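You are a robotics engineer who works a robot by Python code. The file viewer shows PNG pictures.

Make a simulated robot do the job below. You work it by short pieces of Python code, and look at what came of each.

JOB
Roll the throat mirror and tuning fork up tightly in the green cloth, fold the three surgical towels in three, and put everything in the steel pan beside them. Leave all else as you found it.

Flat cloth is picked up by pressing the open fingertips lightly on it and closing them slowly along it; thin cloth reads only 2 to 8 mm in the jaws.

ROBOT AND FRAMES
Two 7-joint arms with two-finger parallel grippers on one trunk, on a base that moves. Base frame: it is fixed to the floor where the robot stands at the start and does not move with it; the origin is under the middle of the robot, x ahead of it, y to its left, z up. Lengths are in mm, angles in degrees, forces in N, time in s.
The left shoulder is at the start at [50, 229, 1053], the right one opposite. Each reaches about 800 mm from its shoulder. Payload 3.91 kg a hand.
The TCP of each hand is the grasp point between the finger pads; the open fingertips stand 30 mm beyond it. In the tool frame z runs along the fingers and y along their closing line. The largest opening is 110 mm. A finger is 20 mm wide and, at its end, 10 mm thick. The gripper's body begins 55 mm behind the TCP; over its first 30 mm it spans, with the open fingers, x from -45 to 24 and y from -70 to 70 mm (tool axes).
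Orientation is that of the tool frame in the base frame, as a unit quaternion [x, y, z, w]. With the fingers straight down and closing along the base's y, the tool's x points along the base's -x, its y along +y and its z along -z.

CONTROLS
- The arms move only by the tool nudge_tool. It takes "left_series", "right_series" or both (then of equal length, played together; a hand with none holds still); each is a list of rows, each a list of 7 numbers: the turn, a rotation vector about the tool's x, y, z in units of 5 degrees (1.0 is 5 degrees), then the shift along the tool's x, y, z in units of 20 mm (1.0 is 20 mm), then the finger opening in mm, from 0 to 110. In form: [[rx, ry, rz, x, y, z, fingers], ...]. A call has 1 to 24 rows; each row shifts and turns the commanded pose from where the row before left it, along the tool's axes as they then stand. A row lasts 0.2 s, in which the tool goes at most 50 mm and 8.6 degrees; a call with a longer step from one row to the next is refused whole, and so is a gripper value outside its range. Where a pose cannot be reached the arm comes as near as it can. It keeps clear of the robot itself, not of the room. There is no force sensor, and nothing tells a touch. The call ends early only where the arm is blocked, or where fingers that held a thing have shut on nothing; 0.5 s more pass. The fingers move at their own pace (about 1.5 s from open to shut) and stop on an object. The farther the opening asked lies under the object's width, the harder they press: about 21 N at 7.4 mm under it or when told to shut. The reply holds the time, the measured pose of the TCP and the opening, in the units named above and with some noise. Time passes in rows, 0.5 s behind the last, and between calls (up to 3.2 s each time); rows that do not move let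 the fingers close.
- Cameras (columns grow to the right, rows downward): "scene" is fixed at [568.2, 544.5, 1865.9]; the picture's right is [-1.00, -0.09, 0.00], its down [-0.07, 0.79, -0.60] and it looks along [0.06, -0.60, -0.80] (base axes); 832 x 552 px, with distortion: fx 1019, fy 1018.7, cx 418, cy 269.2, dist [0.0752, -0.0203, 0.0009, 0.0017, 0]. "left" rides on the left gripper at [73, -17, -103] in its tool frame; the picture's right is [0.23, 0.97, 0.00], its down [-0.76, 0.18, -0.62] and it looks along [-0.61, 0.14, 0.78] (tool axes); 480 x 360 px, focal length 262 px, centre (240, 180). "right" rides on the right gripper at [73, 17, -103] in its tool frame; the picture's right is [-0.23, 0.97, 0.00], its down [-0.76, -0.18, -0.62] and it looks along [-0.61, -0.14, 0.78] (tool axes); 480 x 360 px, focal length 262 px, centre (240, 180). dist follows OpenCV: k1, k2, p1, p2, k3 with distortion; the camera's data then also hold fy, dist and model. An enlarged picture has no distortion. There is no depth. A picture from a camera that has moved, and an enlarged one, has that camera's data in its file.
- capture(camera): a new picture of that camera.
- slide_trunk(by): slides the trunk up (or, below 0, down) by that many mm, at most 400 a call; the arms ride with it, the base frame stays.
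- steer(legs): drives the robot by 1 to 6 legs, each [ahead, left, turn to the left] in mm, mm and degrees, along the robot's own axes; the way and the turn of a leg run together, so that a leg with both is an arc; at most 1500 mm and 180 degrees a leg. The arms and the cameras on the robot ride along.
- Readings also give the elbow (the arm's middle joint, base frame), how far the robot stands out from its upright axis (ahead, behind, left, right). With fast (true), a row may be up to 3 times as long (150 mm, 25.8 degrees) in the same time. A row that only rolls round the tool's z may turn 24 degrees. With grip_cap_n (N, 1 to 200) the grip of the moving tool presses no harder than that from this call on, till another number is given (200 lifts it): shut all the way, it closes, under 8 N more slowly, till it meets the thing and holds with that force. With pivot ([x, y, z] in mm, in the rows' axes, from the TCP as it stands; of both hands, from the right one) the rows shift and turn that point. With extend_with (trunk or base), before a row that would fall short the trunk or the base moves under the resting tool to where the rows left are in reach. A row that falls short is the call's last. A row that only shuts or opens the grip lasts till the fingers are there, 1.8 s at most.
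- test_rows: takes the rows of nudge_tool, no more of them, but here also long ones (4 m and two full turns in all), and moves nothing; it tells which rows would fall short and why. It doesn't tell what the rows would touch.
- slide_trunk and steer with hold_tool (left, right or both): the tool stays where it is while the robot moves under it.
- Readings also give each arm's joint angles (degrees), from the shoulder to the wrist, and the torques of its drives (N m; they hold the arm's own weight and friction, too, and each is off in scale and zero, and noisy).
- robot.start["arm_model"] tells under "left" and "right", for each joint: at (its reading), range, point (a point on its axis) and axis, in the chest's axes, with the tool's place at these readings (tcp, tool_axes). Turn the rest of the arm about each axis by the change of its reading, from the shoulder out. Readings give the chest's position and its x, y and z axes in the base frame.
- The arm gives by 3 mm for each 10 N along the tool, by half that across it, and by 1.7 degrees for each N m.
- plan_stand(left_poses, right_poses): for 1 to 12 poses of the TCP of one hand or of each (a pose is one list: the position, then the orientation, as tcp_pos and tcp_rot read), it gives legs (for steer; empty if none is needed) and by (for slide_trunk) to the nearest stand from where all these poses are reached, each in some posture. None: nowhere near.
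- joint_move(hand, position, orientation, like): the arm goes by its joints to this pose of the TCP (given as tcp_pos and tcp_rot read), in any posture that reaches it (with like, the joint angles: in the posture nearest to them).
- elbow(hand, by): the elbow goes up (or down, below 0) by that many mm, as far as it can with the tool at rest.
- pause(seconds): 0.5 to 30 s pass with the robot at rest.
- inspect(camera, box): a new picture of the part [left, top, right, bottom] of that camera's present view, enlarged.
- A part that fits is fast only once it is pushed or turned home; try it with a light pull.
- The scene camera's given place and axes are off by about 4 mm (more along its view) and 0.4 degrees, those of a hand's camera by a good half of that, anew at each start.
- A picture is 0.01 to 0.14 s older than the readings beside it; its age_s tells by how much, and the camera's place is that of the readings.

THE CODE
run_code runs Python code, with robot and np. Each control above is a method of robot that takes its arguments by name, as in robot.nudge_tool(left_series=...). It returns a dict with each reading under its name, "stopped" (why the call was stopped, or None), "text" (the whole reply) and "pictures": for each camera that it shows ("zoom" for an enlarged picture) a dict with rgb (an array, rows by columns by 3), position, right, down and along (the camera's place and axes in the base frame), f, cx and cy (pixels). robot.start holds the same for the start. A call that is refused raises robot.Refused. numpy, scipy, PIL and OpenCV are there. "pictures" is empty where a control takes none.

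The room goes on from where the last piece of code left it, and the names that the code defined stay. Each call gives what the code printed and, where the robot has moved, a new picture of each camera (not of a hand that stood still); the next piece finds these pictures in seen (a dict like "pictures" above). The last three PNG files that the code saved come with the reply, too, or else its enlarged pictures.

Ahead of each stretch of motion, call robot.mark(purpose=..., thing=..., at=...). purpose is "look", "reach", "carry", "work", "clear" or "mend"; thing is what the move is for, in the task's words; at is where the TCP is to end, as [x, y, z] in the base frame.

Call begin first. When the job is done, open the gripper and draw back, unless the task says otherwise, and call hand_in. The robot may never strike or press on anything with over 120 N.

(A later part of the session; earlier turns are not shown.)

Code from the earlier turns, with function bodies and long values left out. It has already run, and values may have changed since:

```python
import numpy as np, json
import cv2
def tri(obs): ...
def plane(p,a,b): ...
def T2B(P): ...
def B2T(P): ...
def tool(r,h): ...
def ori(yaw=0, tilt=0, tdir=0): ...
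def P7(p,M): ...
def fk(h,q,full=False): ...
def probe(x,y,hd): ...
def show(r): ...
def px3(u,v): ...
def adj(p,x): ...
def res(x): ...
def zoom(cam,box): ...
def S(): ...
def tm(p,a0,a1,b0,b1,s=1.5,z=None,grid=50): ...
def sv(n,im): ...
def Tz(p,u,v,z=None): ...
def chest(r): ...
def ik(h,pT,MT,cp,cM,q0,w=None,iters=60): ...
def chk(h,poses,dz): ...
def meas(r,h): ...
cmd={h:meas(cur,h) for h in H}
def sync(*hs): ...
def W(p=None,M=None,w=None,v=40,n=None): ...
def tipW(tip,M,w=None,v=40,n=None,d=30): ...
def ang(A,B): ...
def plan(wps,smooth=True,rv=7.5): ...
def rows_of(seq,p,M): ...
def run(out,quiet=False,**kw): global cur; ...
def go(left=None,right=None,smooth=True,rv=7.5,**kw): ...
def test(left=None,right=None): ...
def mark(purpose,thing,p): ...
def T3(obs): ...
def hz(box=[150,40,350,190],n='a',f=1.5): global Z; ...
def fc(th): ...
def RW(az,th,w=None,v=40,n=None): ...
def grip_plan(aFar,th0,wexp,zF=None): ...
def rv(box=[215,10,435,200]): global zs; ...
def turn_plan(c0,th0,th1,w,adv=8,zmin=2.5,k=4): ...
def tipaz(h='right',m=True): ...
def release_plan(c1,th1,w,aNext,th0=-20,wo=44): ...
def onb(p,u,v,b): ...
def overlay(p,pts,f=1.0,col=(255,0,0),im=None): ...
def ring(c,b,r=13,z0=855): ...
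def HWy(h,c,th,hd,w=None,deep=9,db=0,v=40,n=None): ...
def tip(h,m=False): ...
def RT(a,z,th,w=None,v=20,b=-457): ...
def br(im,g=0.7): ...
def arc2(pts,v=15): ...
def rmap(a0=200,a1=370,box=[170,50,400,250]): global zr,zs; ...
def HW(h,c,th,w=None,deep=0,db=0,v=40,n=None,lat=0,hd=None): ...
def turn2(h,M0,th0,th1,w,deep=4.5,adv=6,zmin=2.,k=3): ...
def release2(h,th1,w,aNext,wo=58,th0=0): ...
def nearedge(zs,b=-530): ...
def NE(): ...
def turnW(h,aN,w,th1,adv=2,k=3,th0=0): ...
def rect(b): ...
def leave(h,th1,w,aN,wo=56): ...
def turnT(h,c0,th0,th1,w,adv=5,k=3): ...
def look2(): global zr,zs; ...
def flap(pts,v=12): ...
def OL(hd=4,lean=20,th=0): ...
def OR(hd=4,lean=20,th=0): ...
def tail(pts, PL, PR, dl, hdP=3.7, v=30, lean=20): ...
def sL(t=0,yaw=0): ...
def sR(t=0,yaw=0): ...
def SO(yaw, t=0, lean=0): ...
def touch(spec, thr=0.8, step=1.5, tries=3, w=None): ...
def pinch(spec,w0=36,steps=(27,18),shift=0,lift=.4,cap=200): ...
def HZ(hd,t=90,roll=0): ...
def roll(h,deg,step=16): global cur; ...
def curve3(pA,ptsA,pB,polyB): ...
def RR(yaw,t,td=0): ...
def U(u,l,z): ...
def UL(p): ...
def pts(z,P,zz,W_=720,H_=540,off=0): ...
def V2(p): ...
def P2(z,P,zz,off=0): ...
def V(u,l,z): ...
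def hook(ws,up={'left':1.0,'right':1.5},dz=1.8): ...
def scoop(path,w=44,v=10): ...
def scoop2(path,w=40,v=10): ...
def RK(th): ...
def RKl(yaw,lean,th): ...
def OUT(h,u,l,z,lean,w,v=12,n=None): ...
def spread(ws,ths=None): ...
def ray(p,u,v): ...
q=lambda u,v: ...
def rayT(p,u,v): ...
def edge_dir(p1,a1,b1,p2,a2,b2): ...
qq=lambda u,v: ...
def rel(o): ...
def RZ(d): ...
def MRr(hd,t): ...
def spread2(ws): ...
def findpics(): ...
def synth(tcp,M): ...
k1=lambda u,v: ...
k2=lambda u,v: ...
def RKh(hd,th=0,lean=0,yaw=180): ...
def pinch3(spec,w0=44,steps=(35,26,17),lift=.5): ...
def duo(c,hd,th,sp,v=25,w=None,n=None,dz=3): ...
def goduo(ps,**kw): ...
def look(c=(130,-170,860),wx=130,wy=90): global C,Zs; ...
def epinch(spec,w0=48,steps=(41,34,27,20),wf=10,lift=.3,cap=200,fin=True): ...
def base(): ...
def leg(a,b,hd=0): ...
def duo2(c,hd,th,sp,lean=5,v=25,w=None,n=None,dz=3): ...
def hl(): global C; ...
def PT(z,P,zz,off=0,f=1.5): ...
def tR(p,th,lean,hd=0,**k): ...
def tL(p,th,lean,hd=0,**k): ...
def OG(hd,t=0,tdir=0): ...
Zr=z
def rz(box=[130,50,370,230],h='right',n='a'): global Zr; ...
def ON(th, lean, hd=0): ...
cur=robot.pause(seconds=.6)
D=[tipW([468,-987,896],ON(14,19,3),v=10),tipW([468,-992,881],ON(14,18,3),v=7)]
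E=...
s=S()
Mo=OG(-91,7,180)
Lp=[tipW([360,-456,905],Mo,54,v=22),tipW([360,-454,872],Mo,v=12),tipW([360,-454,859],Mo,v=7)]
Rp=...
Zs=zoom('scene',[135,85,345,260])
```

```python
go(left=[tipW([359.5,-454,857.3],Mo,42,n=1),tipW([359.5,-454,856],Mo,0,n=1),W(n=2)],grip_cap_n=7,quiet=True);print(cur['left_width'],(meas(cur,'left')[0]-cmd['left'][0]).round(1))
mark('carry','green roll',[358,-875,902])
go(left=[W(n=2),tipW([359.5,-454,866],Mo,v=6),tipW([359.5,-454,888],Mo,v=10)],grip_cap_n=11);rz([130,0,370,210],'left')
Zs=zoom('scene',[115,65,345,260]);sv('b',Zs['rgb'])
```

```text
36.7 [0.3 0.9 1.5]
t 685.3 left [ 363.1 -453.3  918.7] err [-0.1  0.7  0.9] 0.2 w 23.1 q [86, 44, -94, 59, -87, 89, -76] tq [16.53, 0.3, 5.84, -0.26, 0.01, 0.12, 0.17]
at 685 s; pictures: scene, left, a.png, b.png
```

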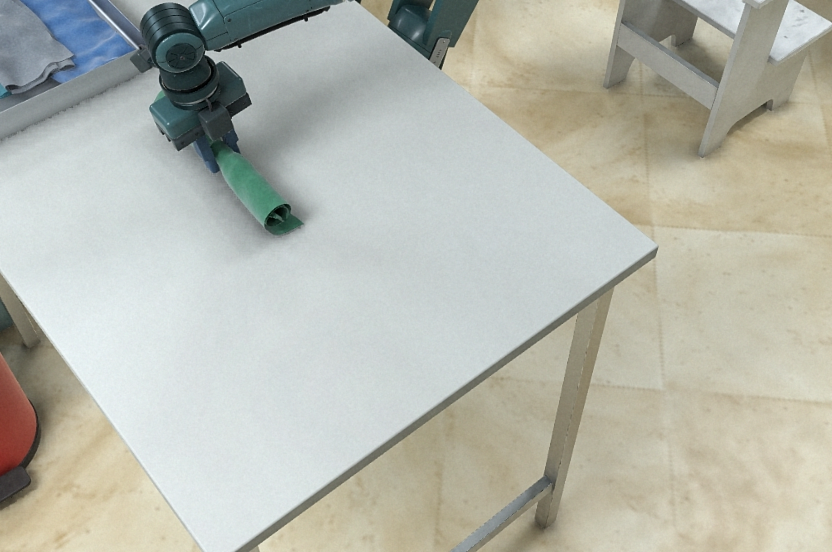

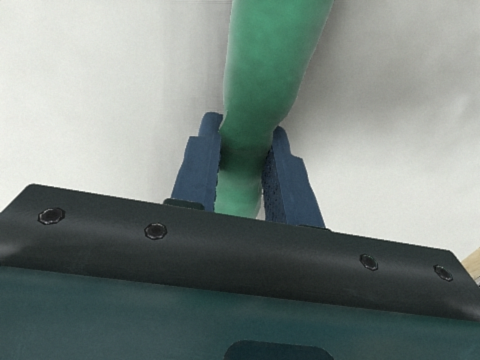

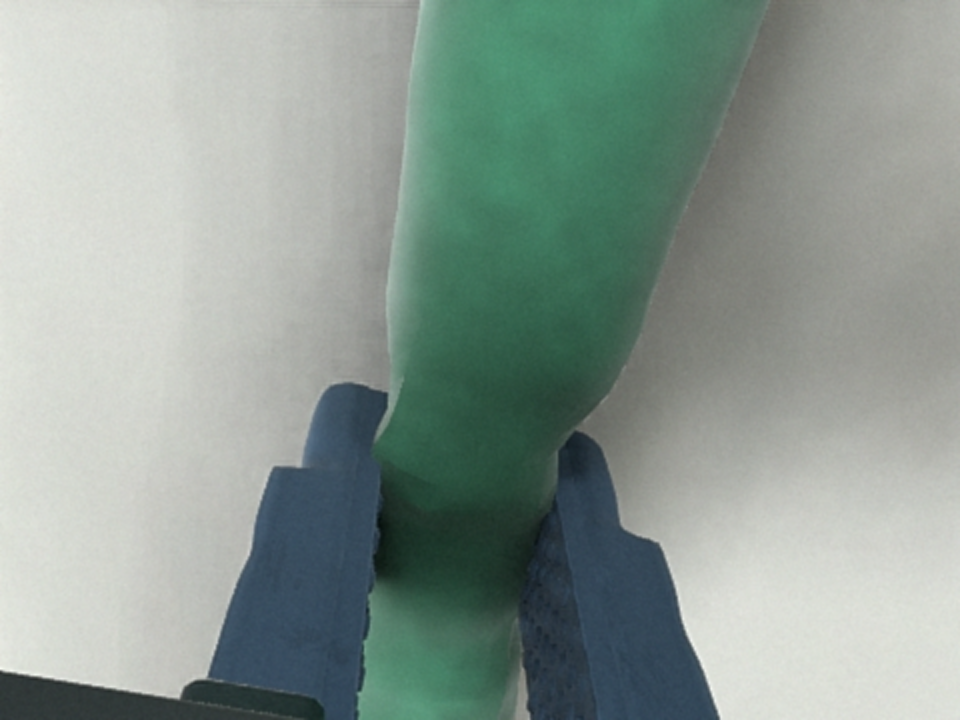

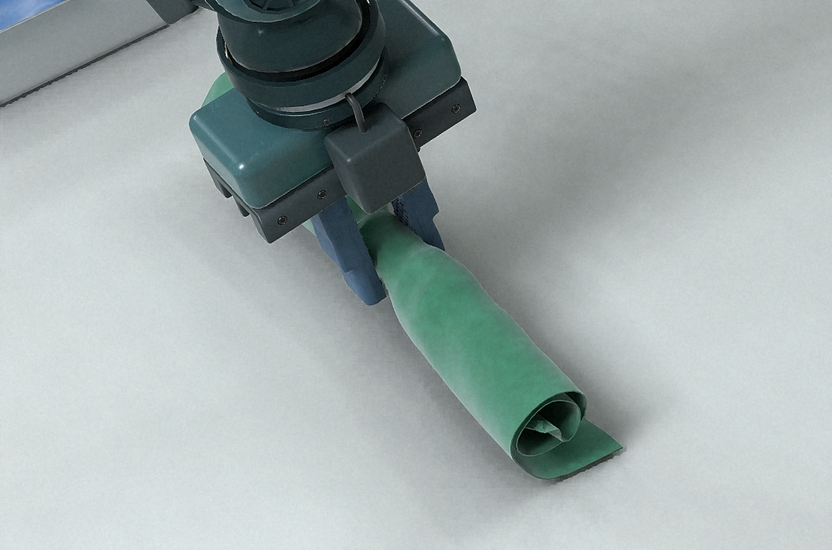

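```python
Lp=[tipW([358,-462,940],OG(-91,5,180),v=14),tipW([352,-520,992],OG(-90,2,180),v=20),tipW([338,-760,995],OG(-90,2,0),v=26),tipW([328,-876,985],OG(-90,4,0),v=20)]
test(Lp+[tipW([318,-876,935],OG(-90,4,0)),tipW([370,-876,872],OG(-90,10,0))],None)
go(left=Lp[:2],quiet=True);print(cur['left_width'])
Zs=zoom('scene',[100,10,330,200]);sv('b',Zs['rgb']);rz([130,0,370,210],'left')
```

```text
every row is in reach
23.1
at 688 s; pictures: scene, left, b.png, a.png
```

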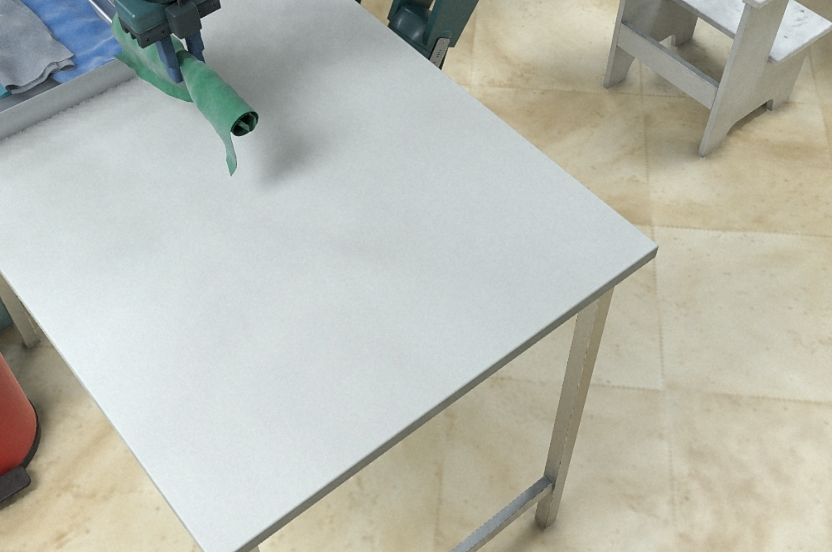

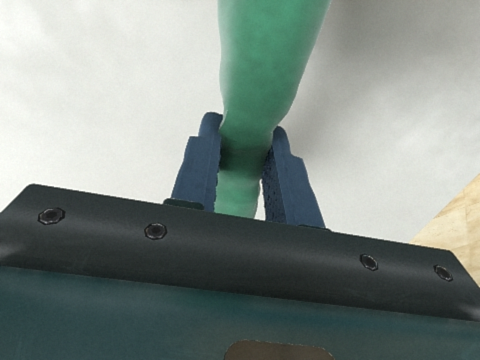

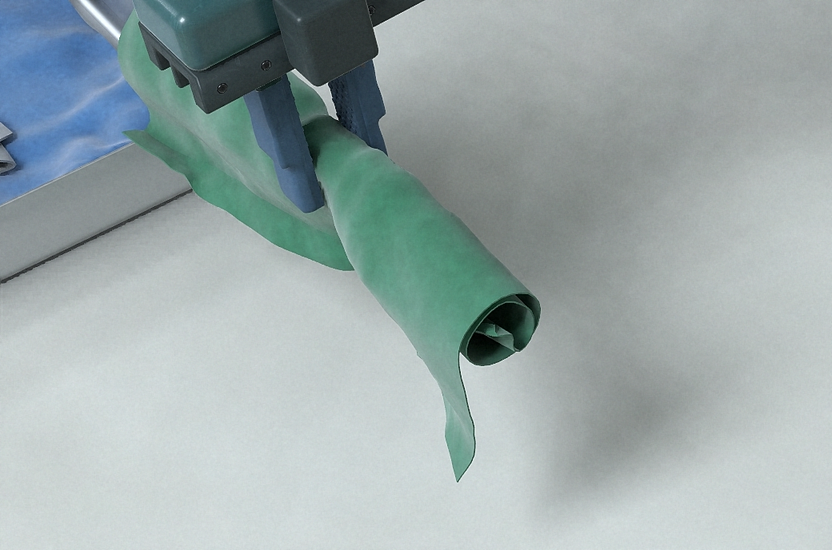

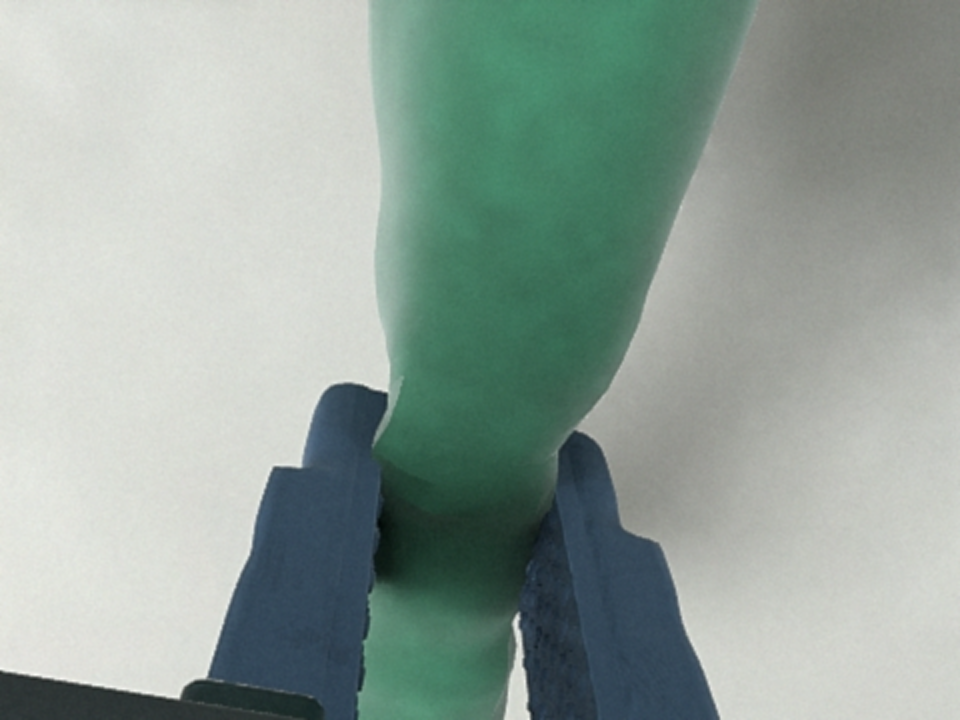

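```python
def atb(z,u,v,b):
    o,d=rayT(z,u,v);return (o+d*(b-o[1])/d[1]).round(0).tolist()
print(atb(Zs,457,482,-382),atb(Zs,500,330,-384),atb(Zs,123,132,-655),atb(Zs,340,270,-520),atb(Zs,205,200,-590),atb(Zs,120,55,-655))
go(left=Lp[2:],quiet=True);print(cur['left_width'])
Zs=zoom('scene',[0,0,180,120]);sv('b',Zs['rgb']);hl()
```

```text
[385.0, -382.0, 937.0] [350.0, -384.0, 1004.0] [386.0, -655.0, 952.0] [355.0, -520.0, 943.0] [381.0, -590.0, 952.0] [377.0, -655.0, 992.0]
23.1
at 692 s; pictures: scene, left, b.png, h.png
```

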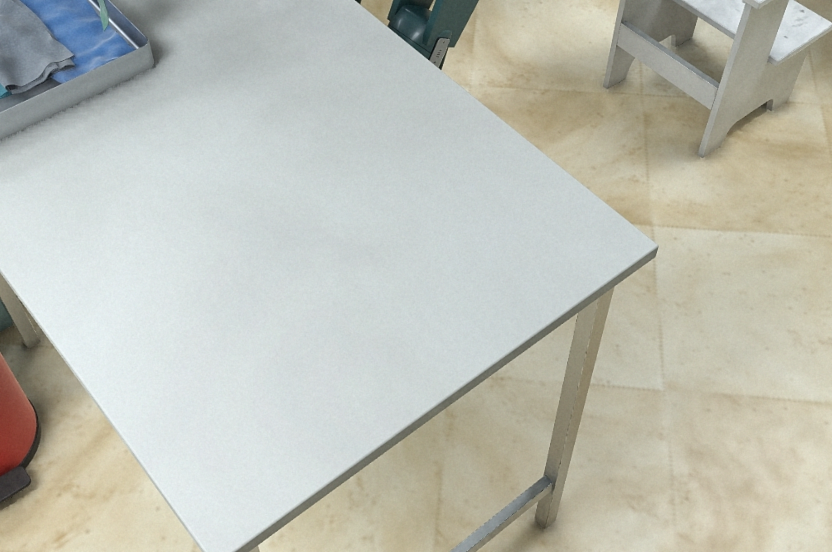

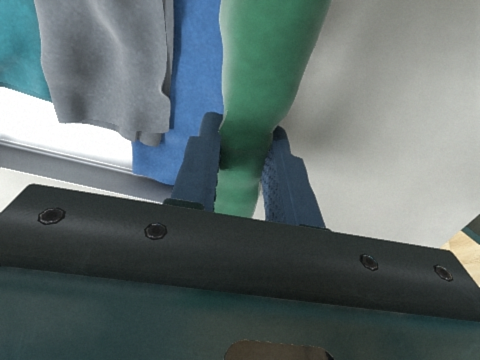

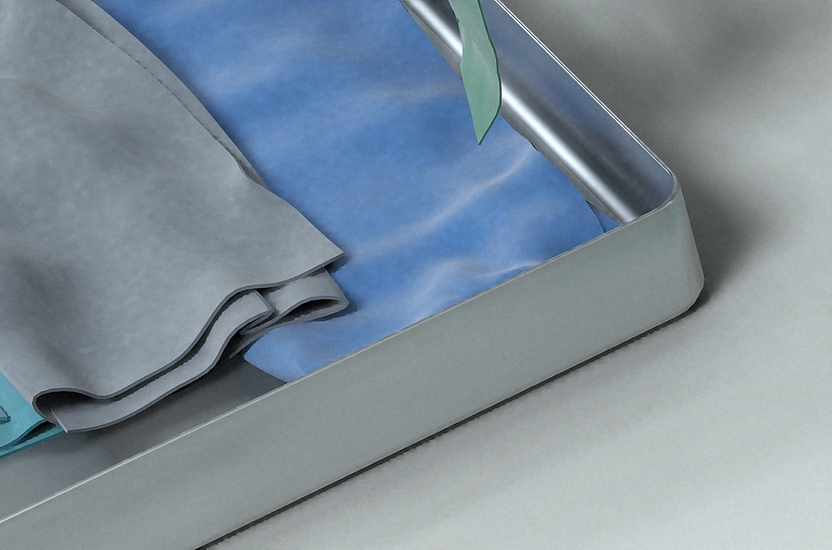

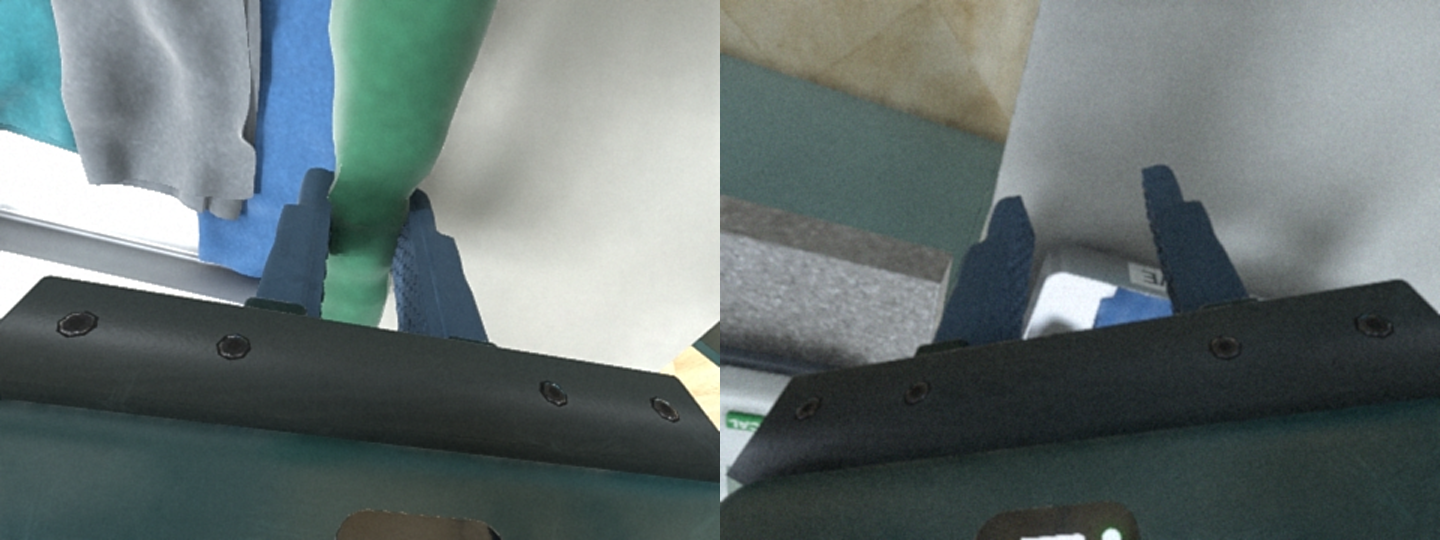

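```python
Lp=[tipW([285,-876,968],OG(-90,3,0),v=16),tipW([266,-876,935],OG(-90,3,0),v=14),tipW([275,-876,915],OG(-90,3,0),v=10),tipW([310,-876,912],OG(-90,5,0),v=12),tipW([338,-876,908],OG(-90,7,0),v=12),tipW([352,-876,890],OG(-90,9,0),v=10),tipW([361,-876,875],OG(-90,10,0),v=8)]
test(Lp,None)
go(left=Lp);Zs=zoom('scene',[0,0,180,120]);sv('b',Zs['rgb']);hl()
rz([150,120,330,240],'right')
```

```text
every row is in reach
t 696.7 left [ 356.2 -875.7  905.3] err [0.4 0.3 0.8] 0.2 w 23.1 q [85, -1, -98, 60, -99, 77, -26] tq [16.65, -1.63, 5.68, 0.0, -0.3, -0.29, 0.18]
at 697 s; pictures: scene, left, b.png, h.png, a.png
```

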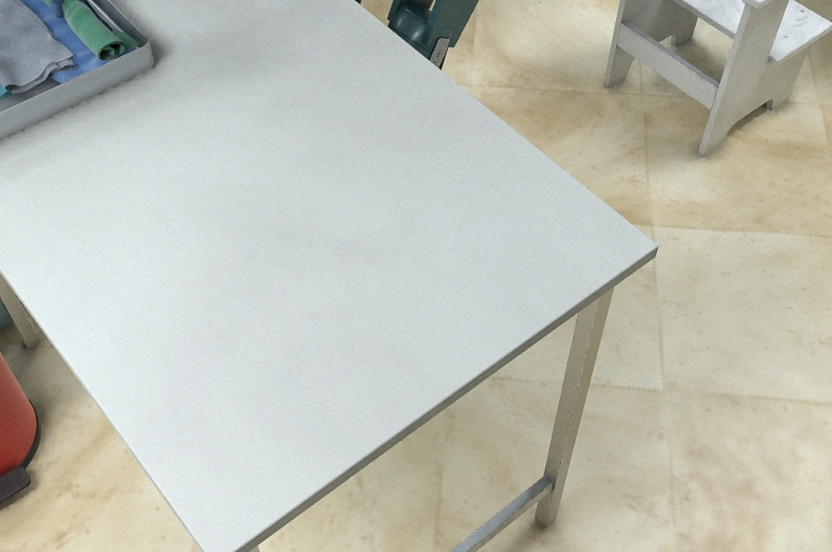

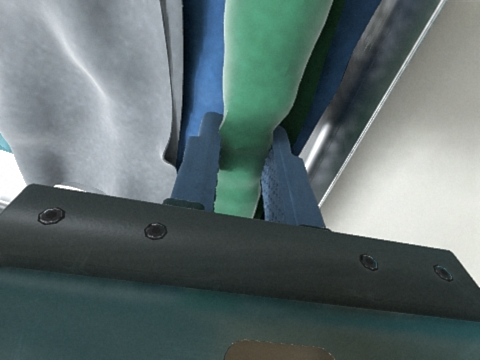

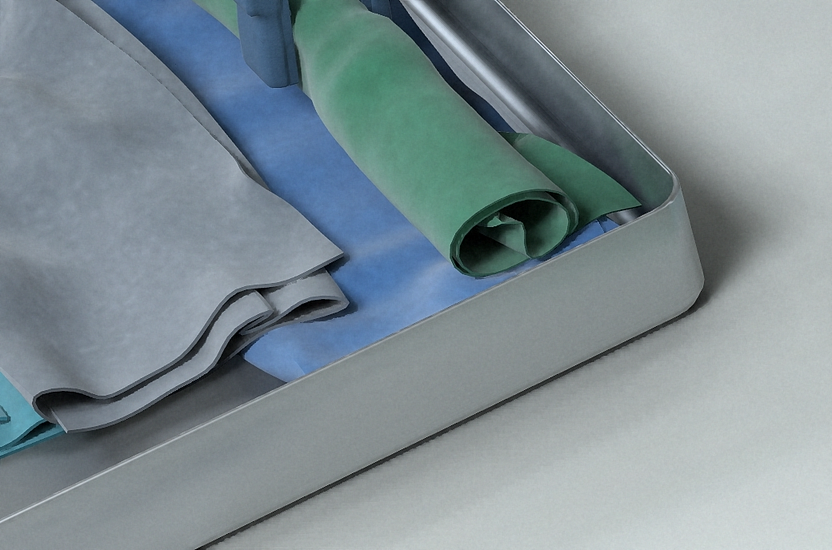

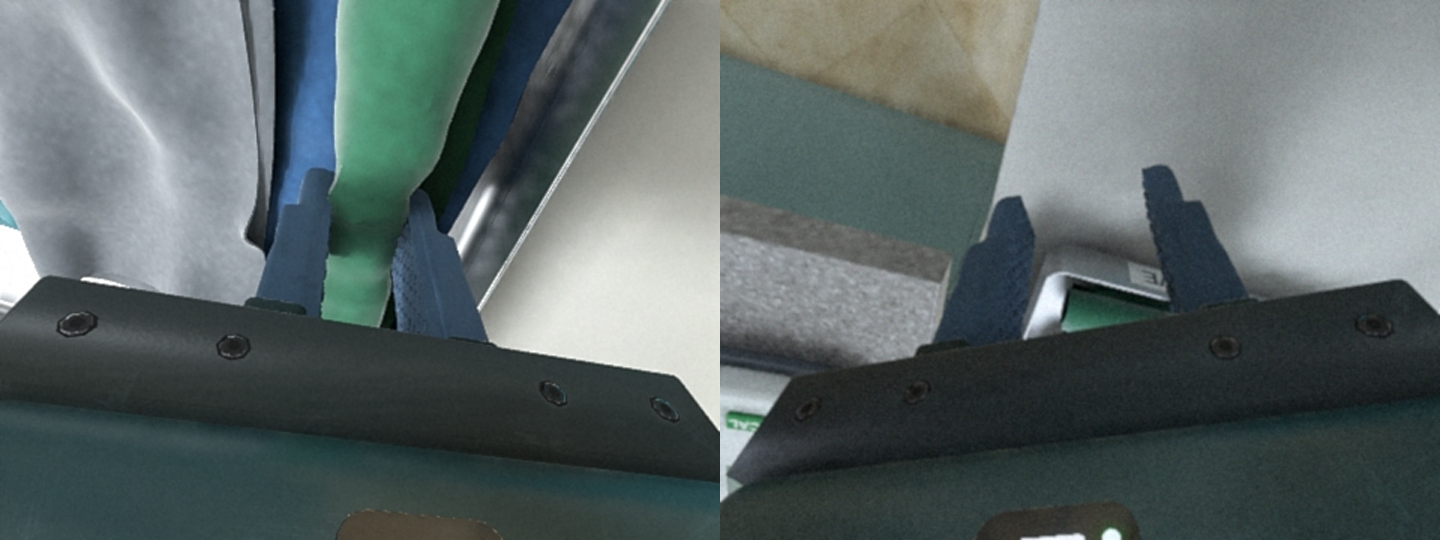

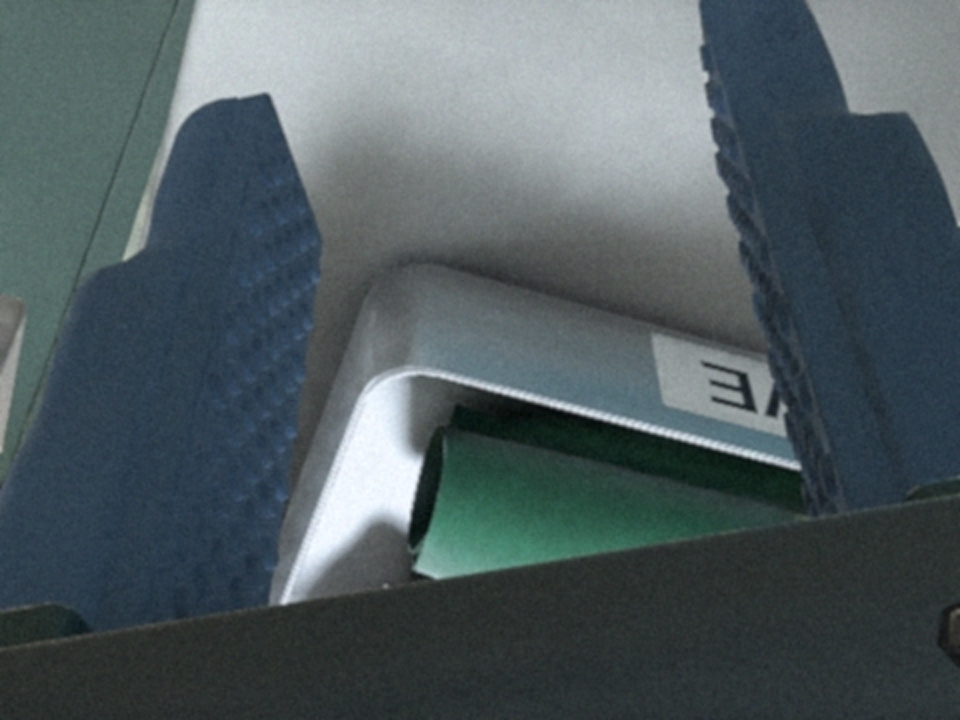

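```python
Mp=OG(-90,12,0)
go(left=[tipW([361,-876,869],Mp,v=6),tipW([360,-876,864.5],Mp,v=5)]) 
mark('clear','green roll',[285,-760,1090])
Lp=[tipW([360,-876,865.5],Mp,34,n=1),tipW([360,-876,867],Mp,46,n=1),W(n=1),tipW([357,-876,885],OG(-90,10,0),48,v=10),tipW([352,-876,925],OG(-90,8,0),50,v=18),tipW([345,-880,1000],OG(-70,6,0),54,v=30)]
go(left=Lp,grip_cap_n=200);Zs=zoom('scene',[0,0,180,120]);sv('b',Zs['rgb']);hl()
rz([150,120,330,240],'right')
```

```text
t 697.6 left [ 354.9 -875.2  896.4] err [1.1 0.8 2.6] 0.4 w 23.1 q [85, 0, -99, 63, -102, 75, -24] tq [14.8, -1.78, 4.78, 0.04, -0.01, -0.04, 0.17]
t 700.3 left [ 342.4 -879.5 1030.9] err [0.5 0.5 1.1] 0.4 w 54.2 q [96, -1, -90, 61, -90, 91, -8] tq [15.95, -0.35, 5.45, -0.38, -0.12, -0.19, 0.1]
at 700 s; pictures: scene, left, b.png, h.png, a.png
```

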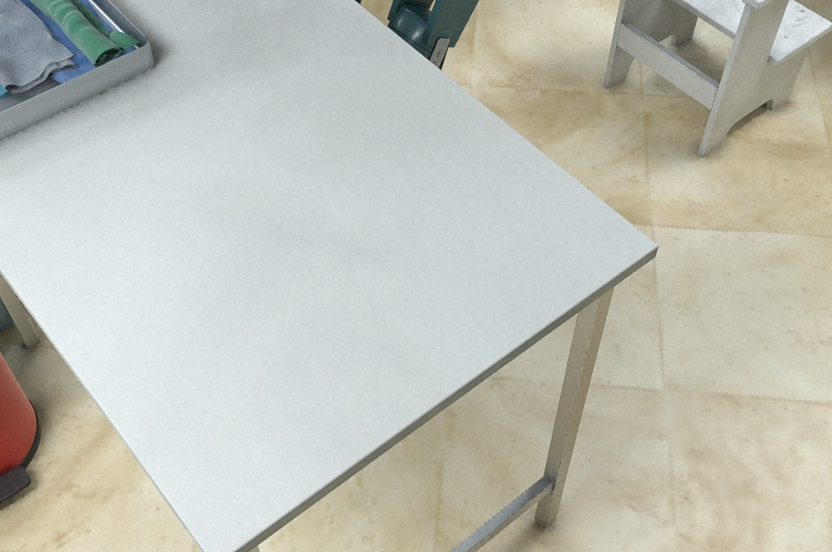

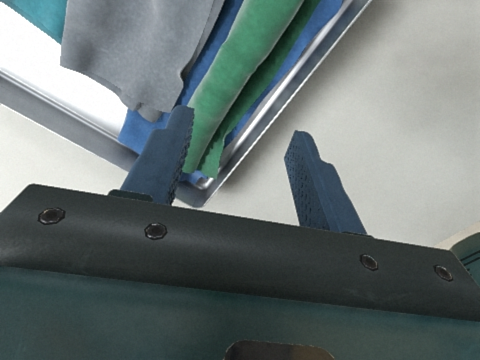

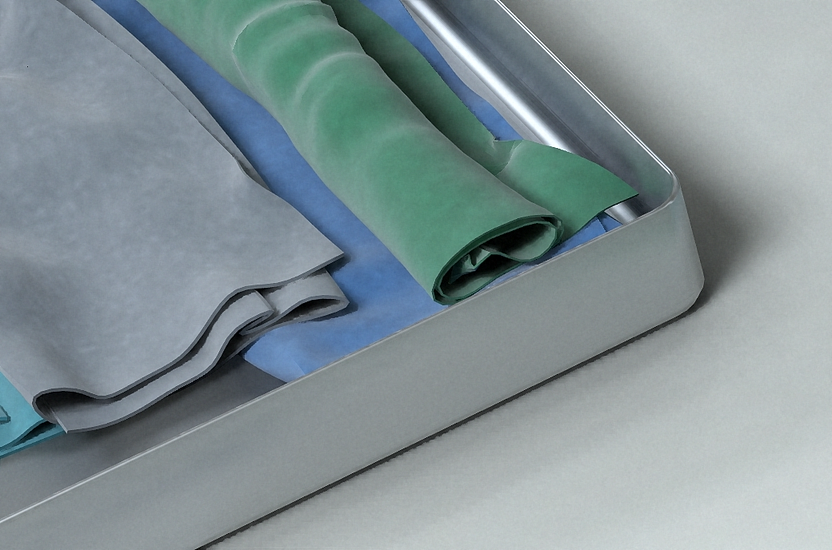

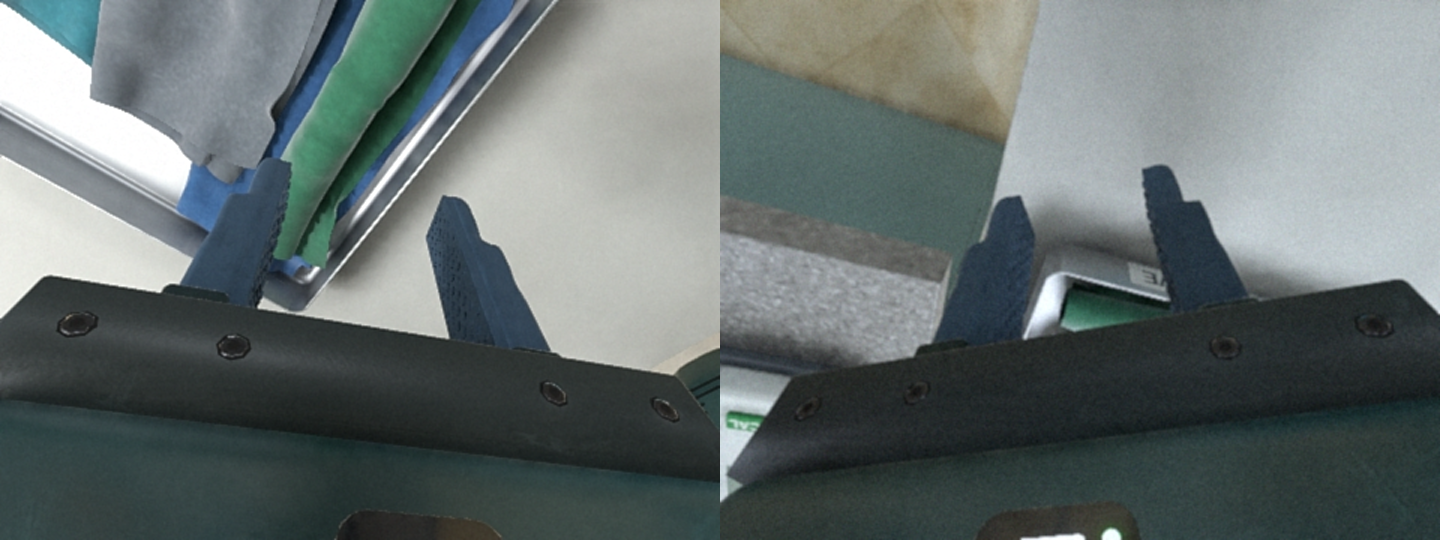

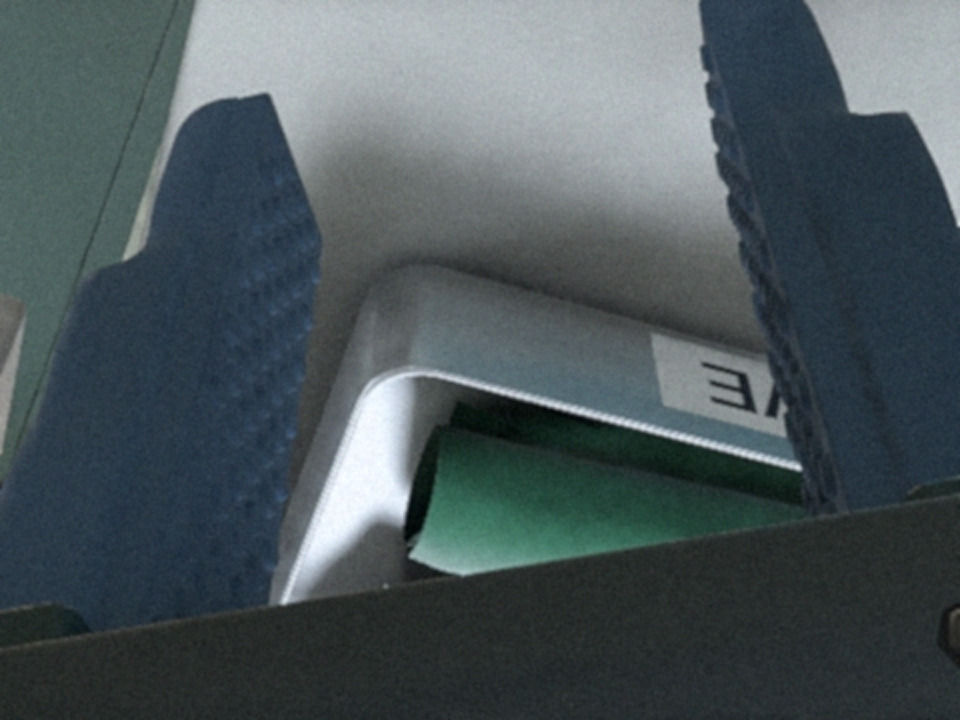

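```python
Lp=[tipW([290,-770,1045],OG(-60,3,0),60,v=35),tipW([190,-600,1060],OG(-55,0,0),70,v=35)]
Rp=[tipW([200,-1055,1035],ON(8,0,28),60,v=35),tipW([225,-1030,1075],ON(18,4,22),70,v=35)]
test(Lp,Rp)
mark('clear','steel pan',[190,-600,1090])
go(left=Lp,right=Rp)
p=robot.capture(camera='right')['pictures']['right']
rz([120,0,480,270]);sv('b',tm(p,280,660,-1080,-680,s=2.2,z=875))
Zs=zoom('scene',[0,0,180,120]);sv('c',Zs['rgb'])
```

```text
every row is in reach
t 702.8 left [ 189.1 -599.9 1091.8] err [-0.9  0.1  1.8] 0.3 w 70.2 q [103, 57, -82, 118, -75, 103, 8] tq [10.48, -2.41, 5.63, -1.77, 0.04, -0.03, 0.16]
t 702.8 right [  216.9 -1035.8  1104.5] err [-0.3 -0.4  1. ] 0.3 w 69.8 q [108, 62, -86, 122, -81, 86, -141] tq [9.34, -2.08, 4.74, -2.2, -0.35, -0.14, 0.01]
at 703 s; pictures: scene, right, left, a.png, b.png, c.png
```

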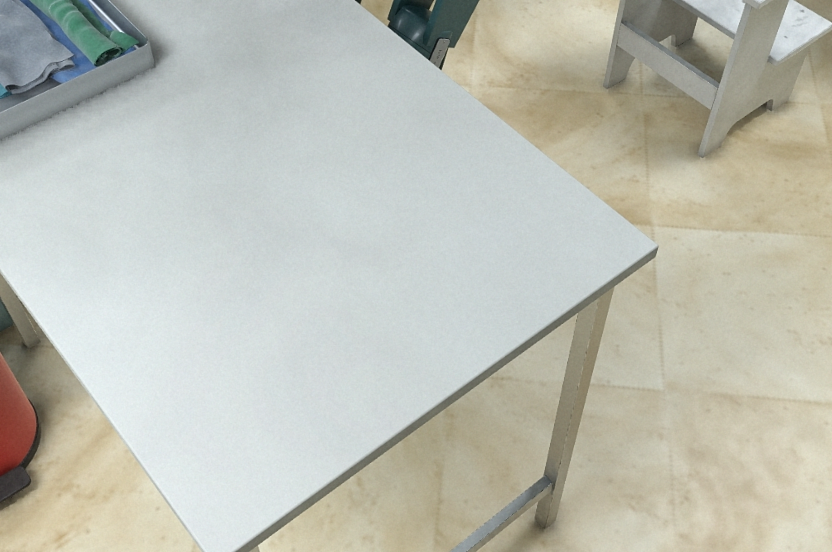

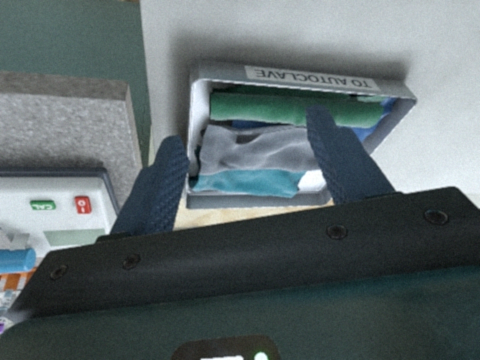

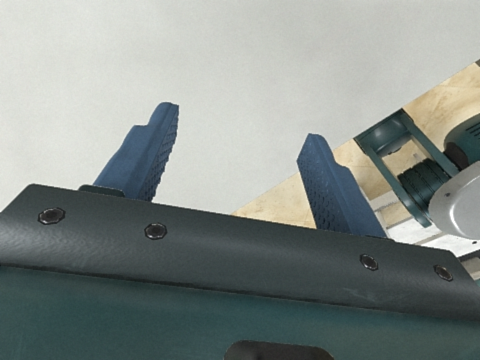

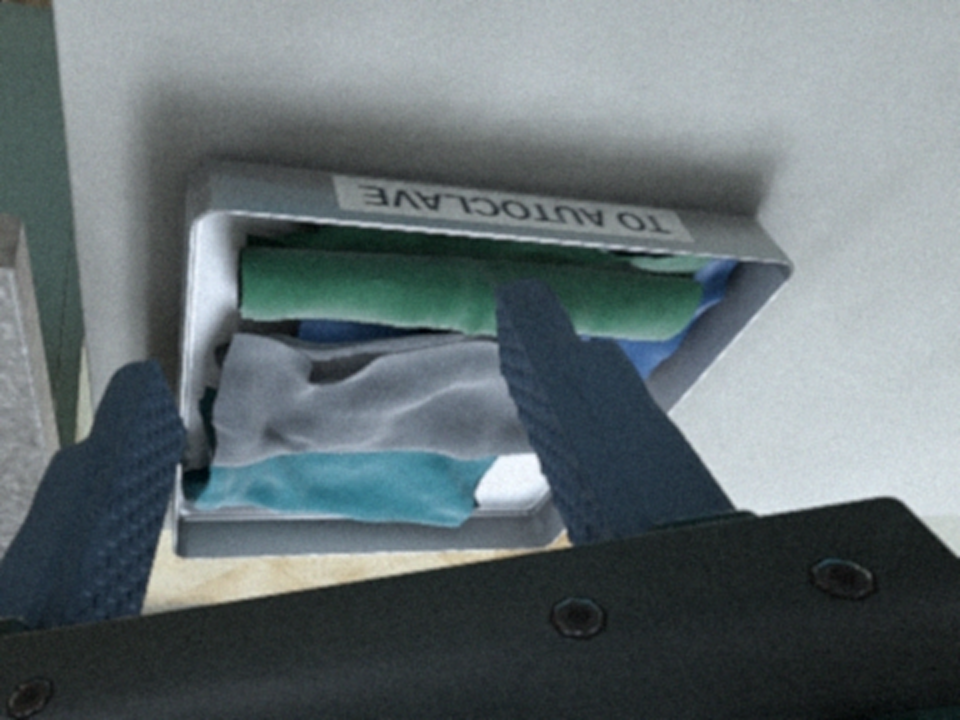

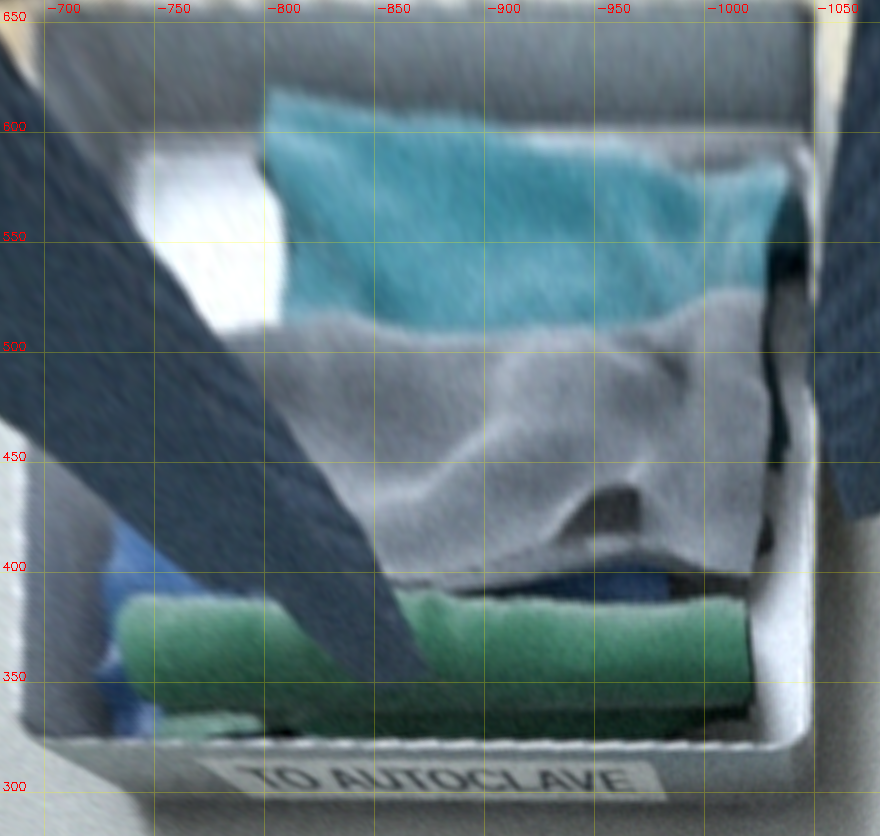

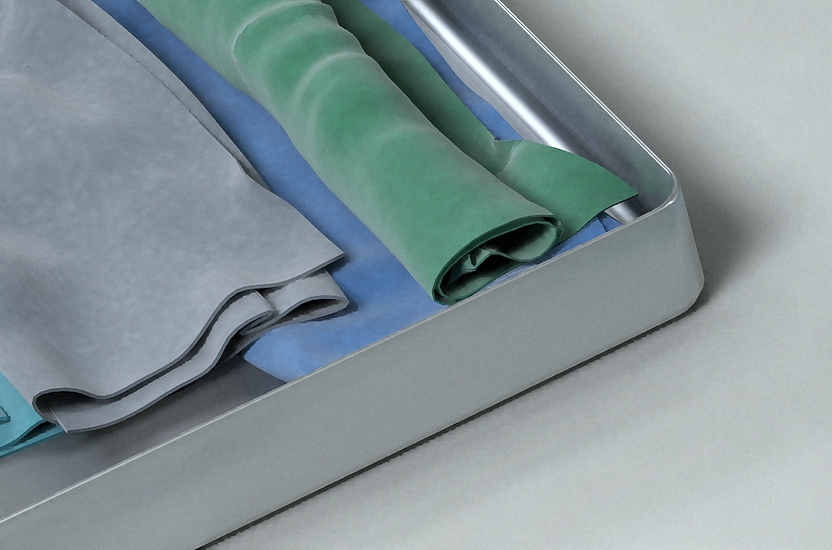

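```python
print('corner',atb(Zs,638,195,-738),'far side',atb(Zs,433,292,-740),'near side',atb(Zs,563,232,-740),'top',atb(Zs,510,218,-740),'bottom',atb(Zs,490,288,-738))
for zz in (862,868): print(zz,[Tz(Zs,u,v,zz).round(0).tolist() for u,v in [(638,195),(560,148),(500,140),(440,75),(360,2)]])
print([Tz(Zs,u,v,878).round(0).tolist() for u,v in [(480,165),(400,80),(335,10),(300,145),(235,80),(150,5)]])
z=zoom('scene',[70,15,150,72]);sv('a',z['rgb'])
z=zoom('right',[195,70,275,130]);sv('b',cv2.resize(np.clip(z['rgb'].astype(float)*1.6,0,255).astype(np.uint8),None,fx=1.6,fy=1.6,interpolation=cv2.INTER_CUBIC))
```

```text
corner [314.0, -738.0, 881.0] far side [387.0, -740.0, 880.0] near side [341.0, -740.0, 879.0] top [356.0, -740.0, 893.0] bottom [370.0, -738.0, 874.0]
862 [[306.0, -761.0, 862.0], [313.0, -798.0, 862.0], [326.0, -814.0, 862.0], [325.0, -857.0, 862.0], [326.0, -909.0, 862.0]]
868 [[308.0, -754.0, 868.0], [316.0, -790.0, 868.0], [329.0, -807.0, 868.0], [327.0, -849.0, 868.0], [329.0, -901.0, 868.0]]
[[344.0, -788.0, 878.0], [343.0, -842.0, 878.0], [342.0, -889.0, 878.0], [384.0, -834.0, 878.0], [385.0, -877.0, 878.0], [388.0, -931.0, 878.0]]
at 703 s; pictures: a.png, b.png
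```

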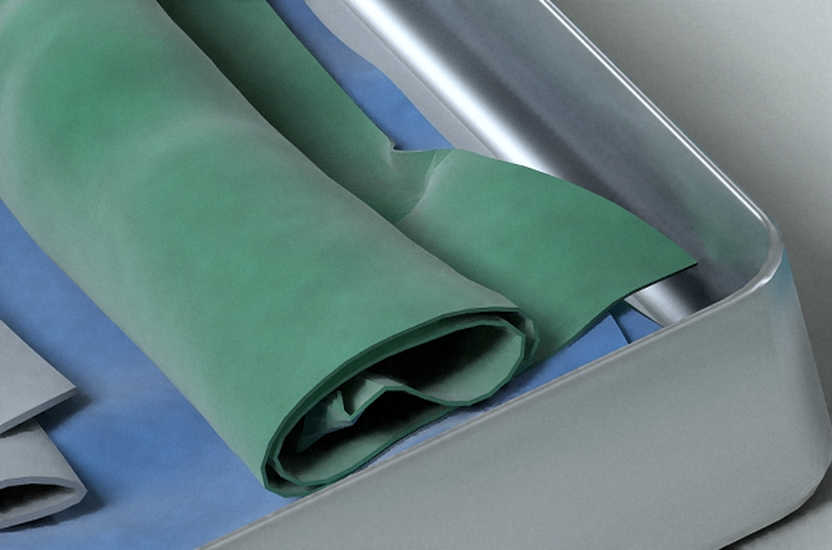

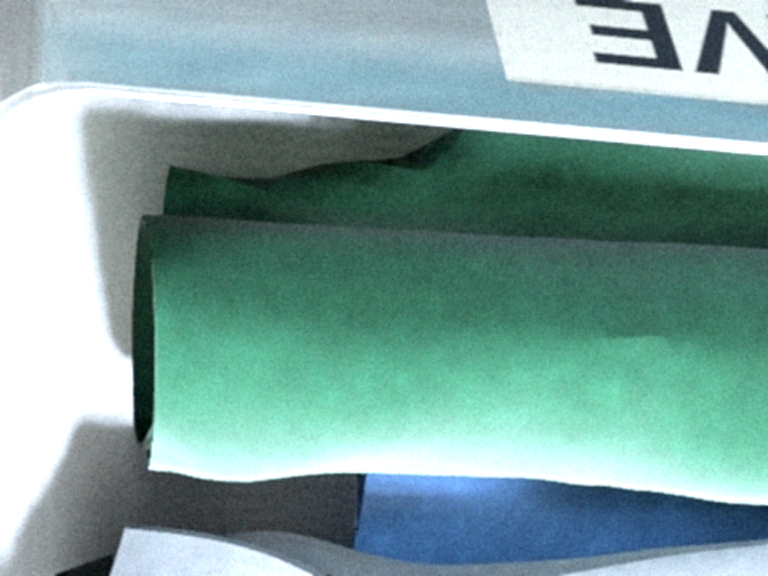

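Request:
hand_in()

```text
Handed in.
```

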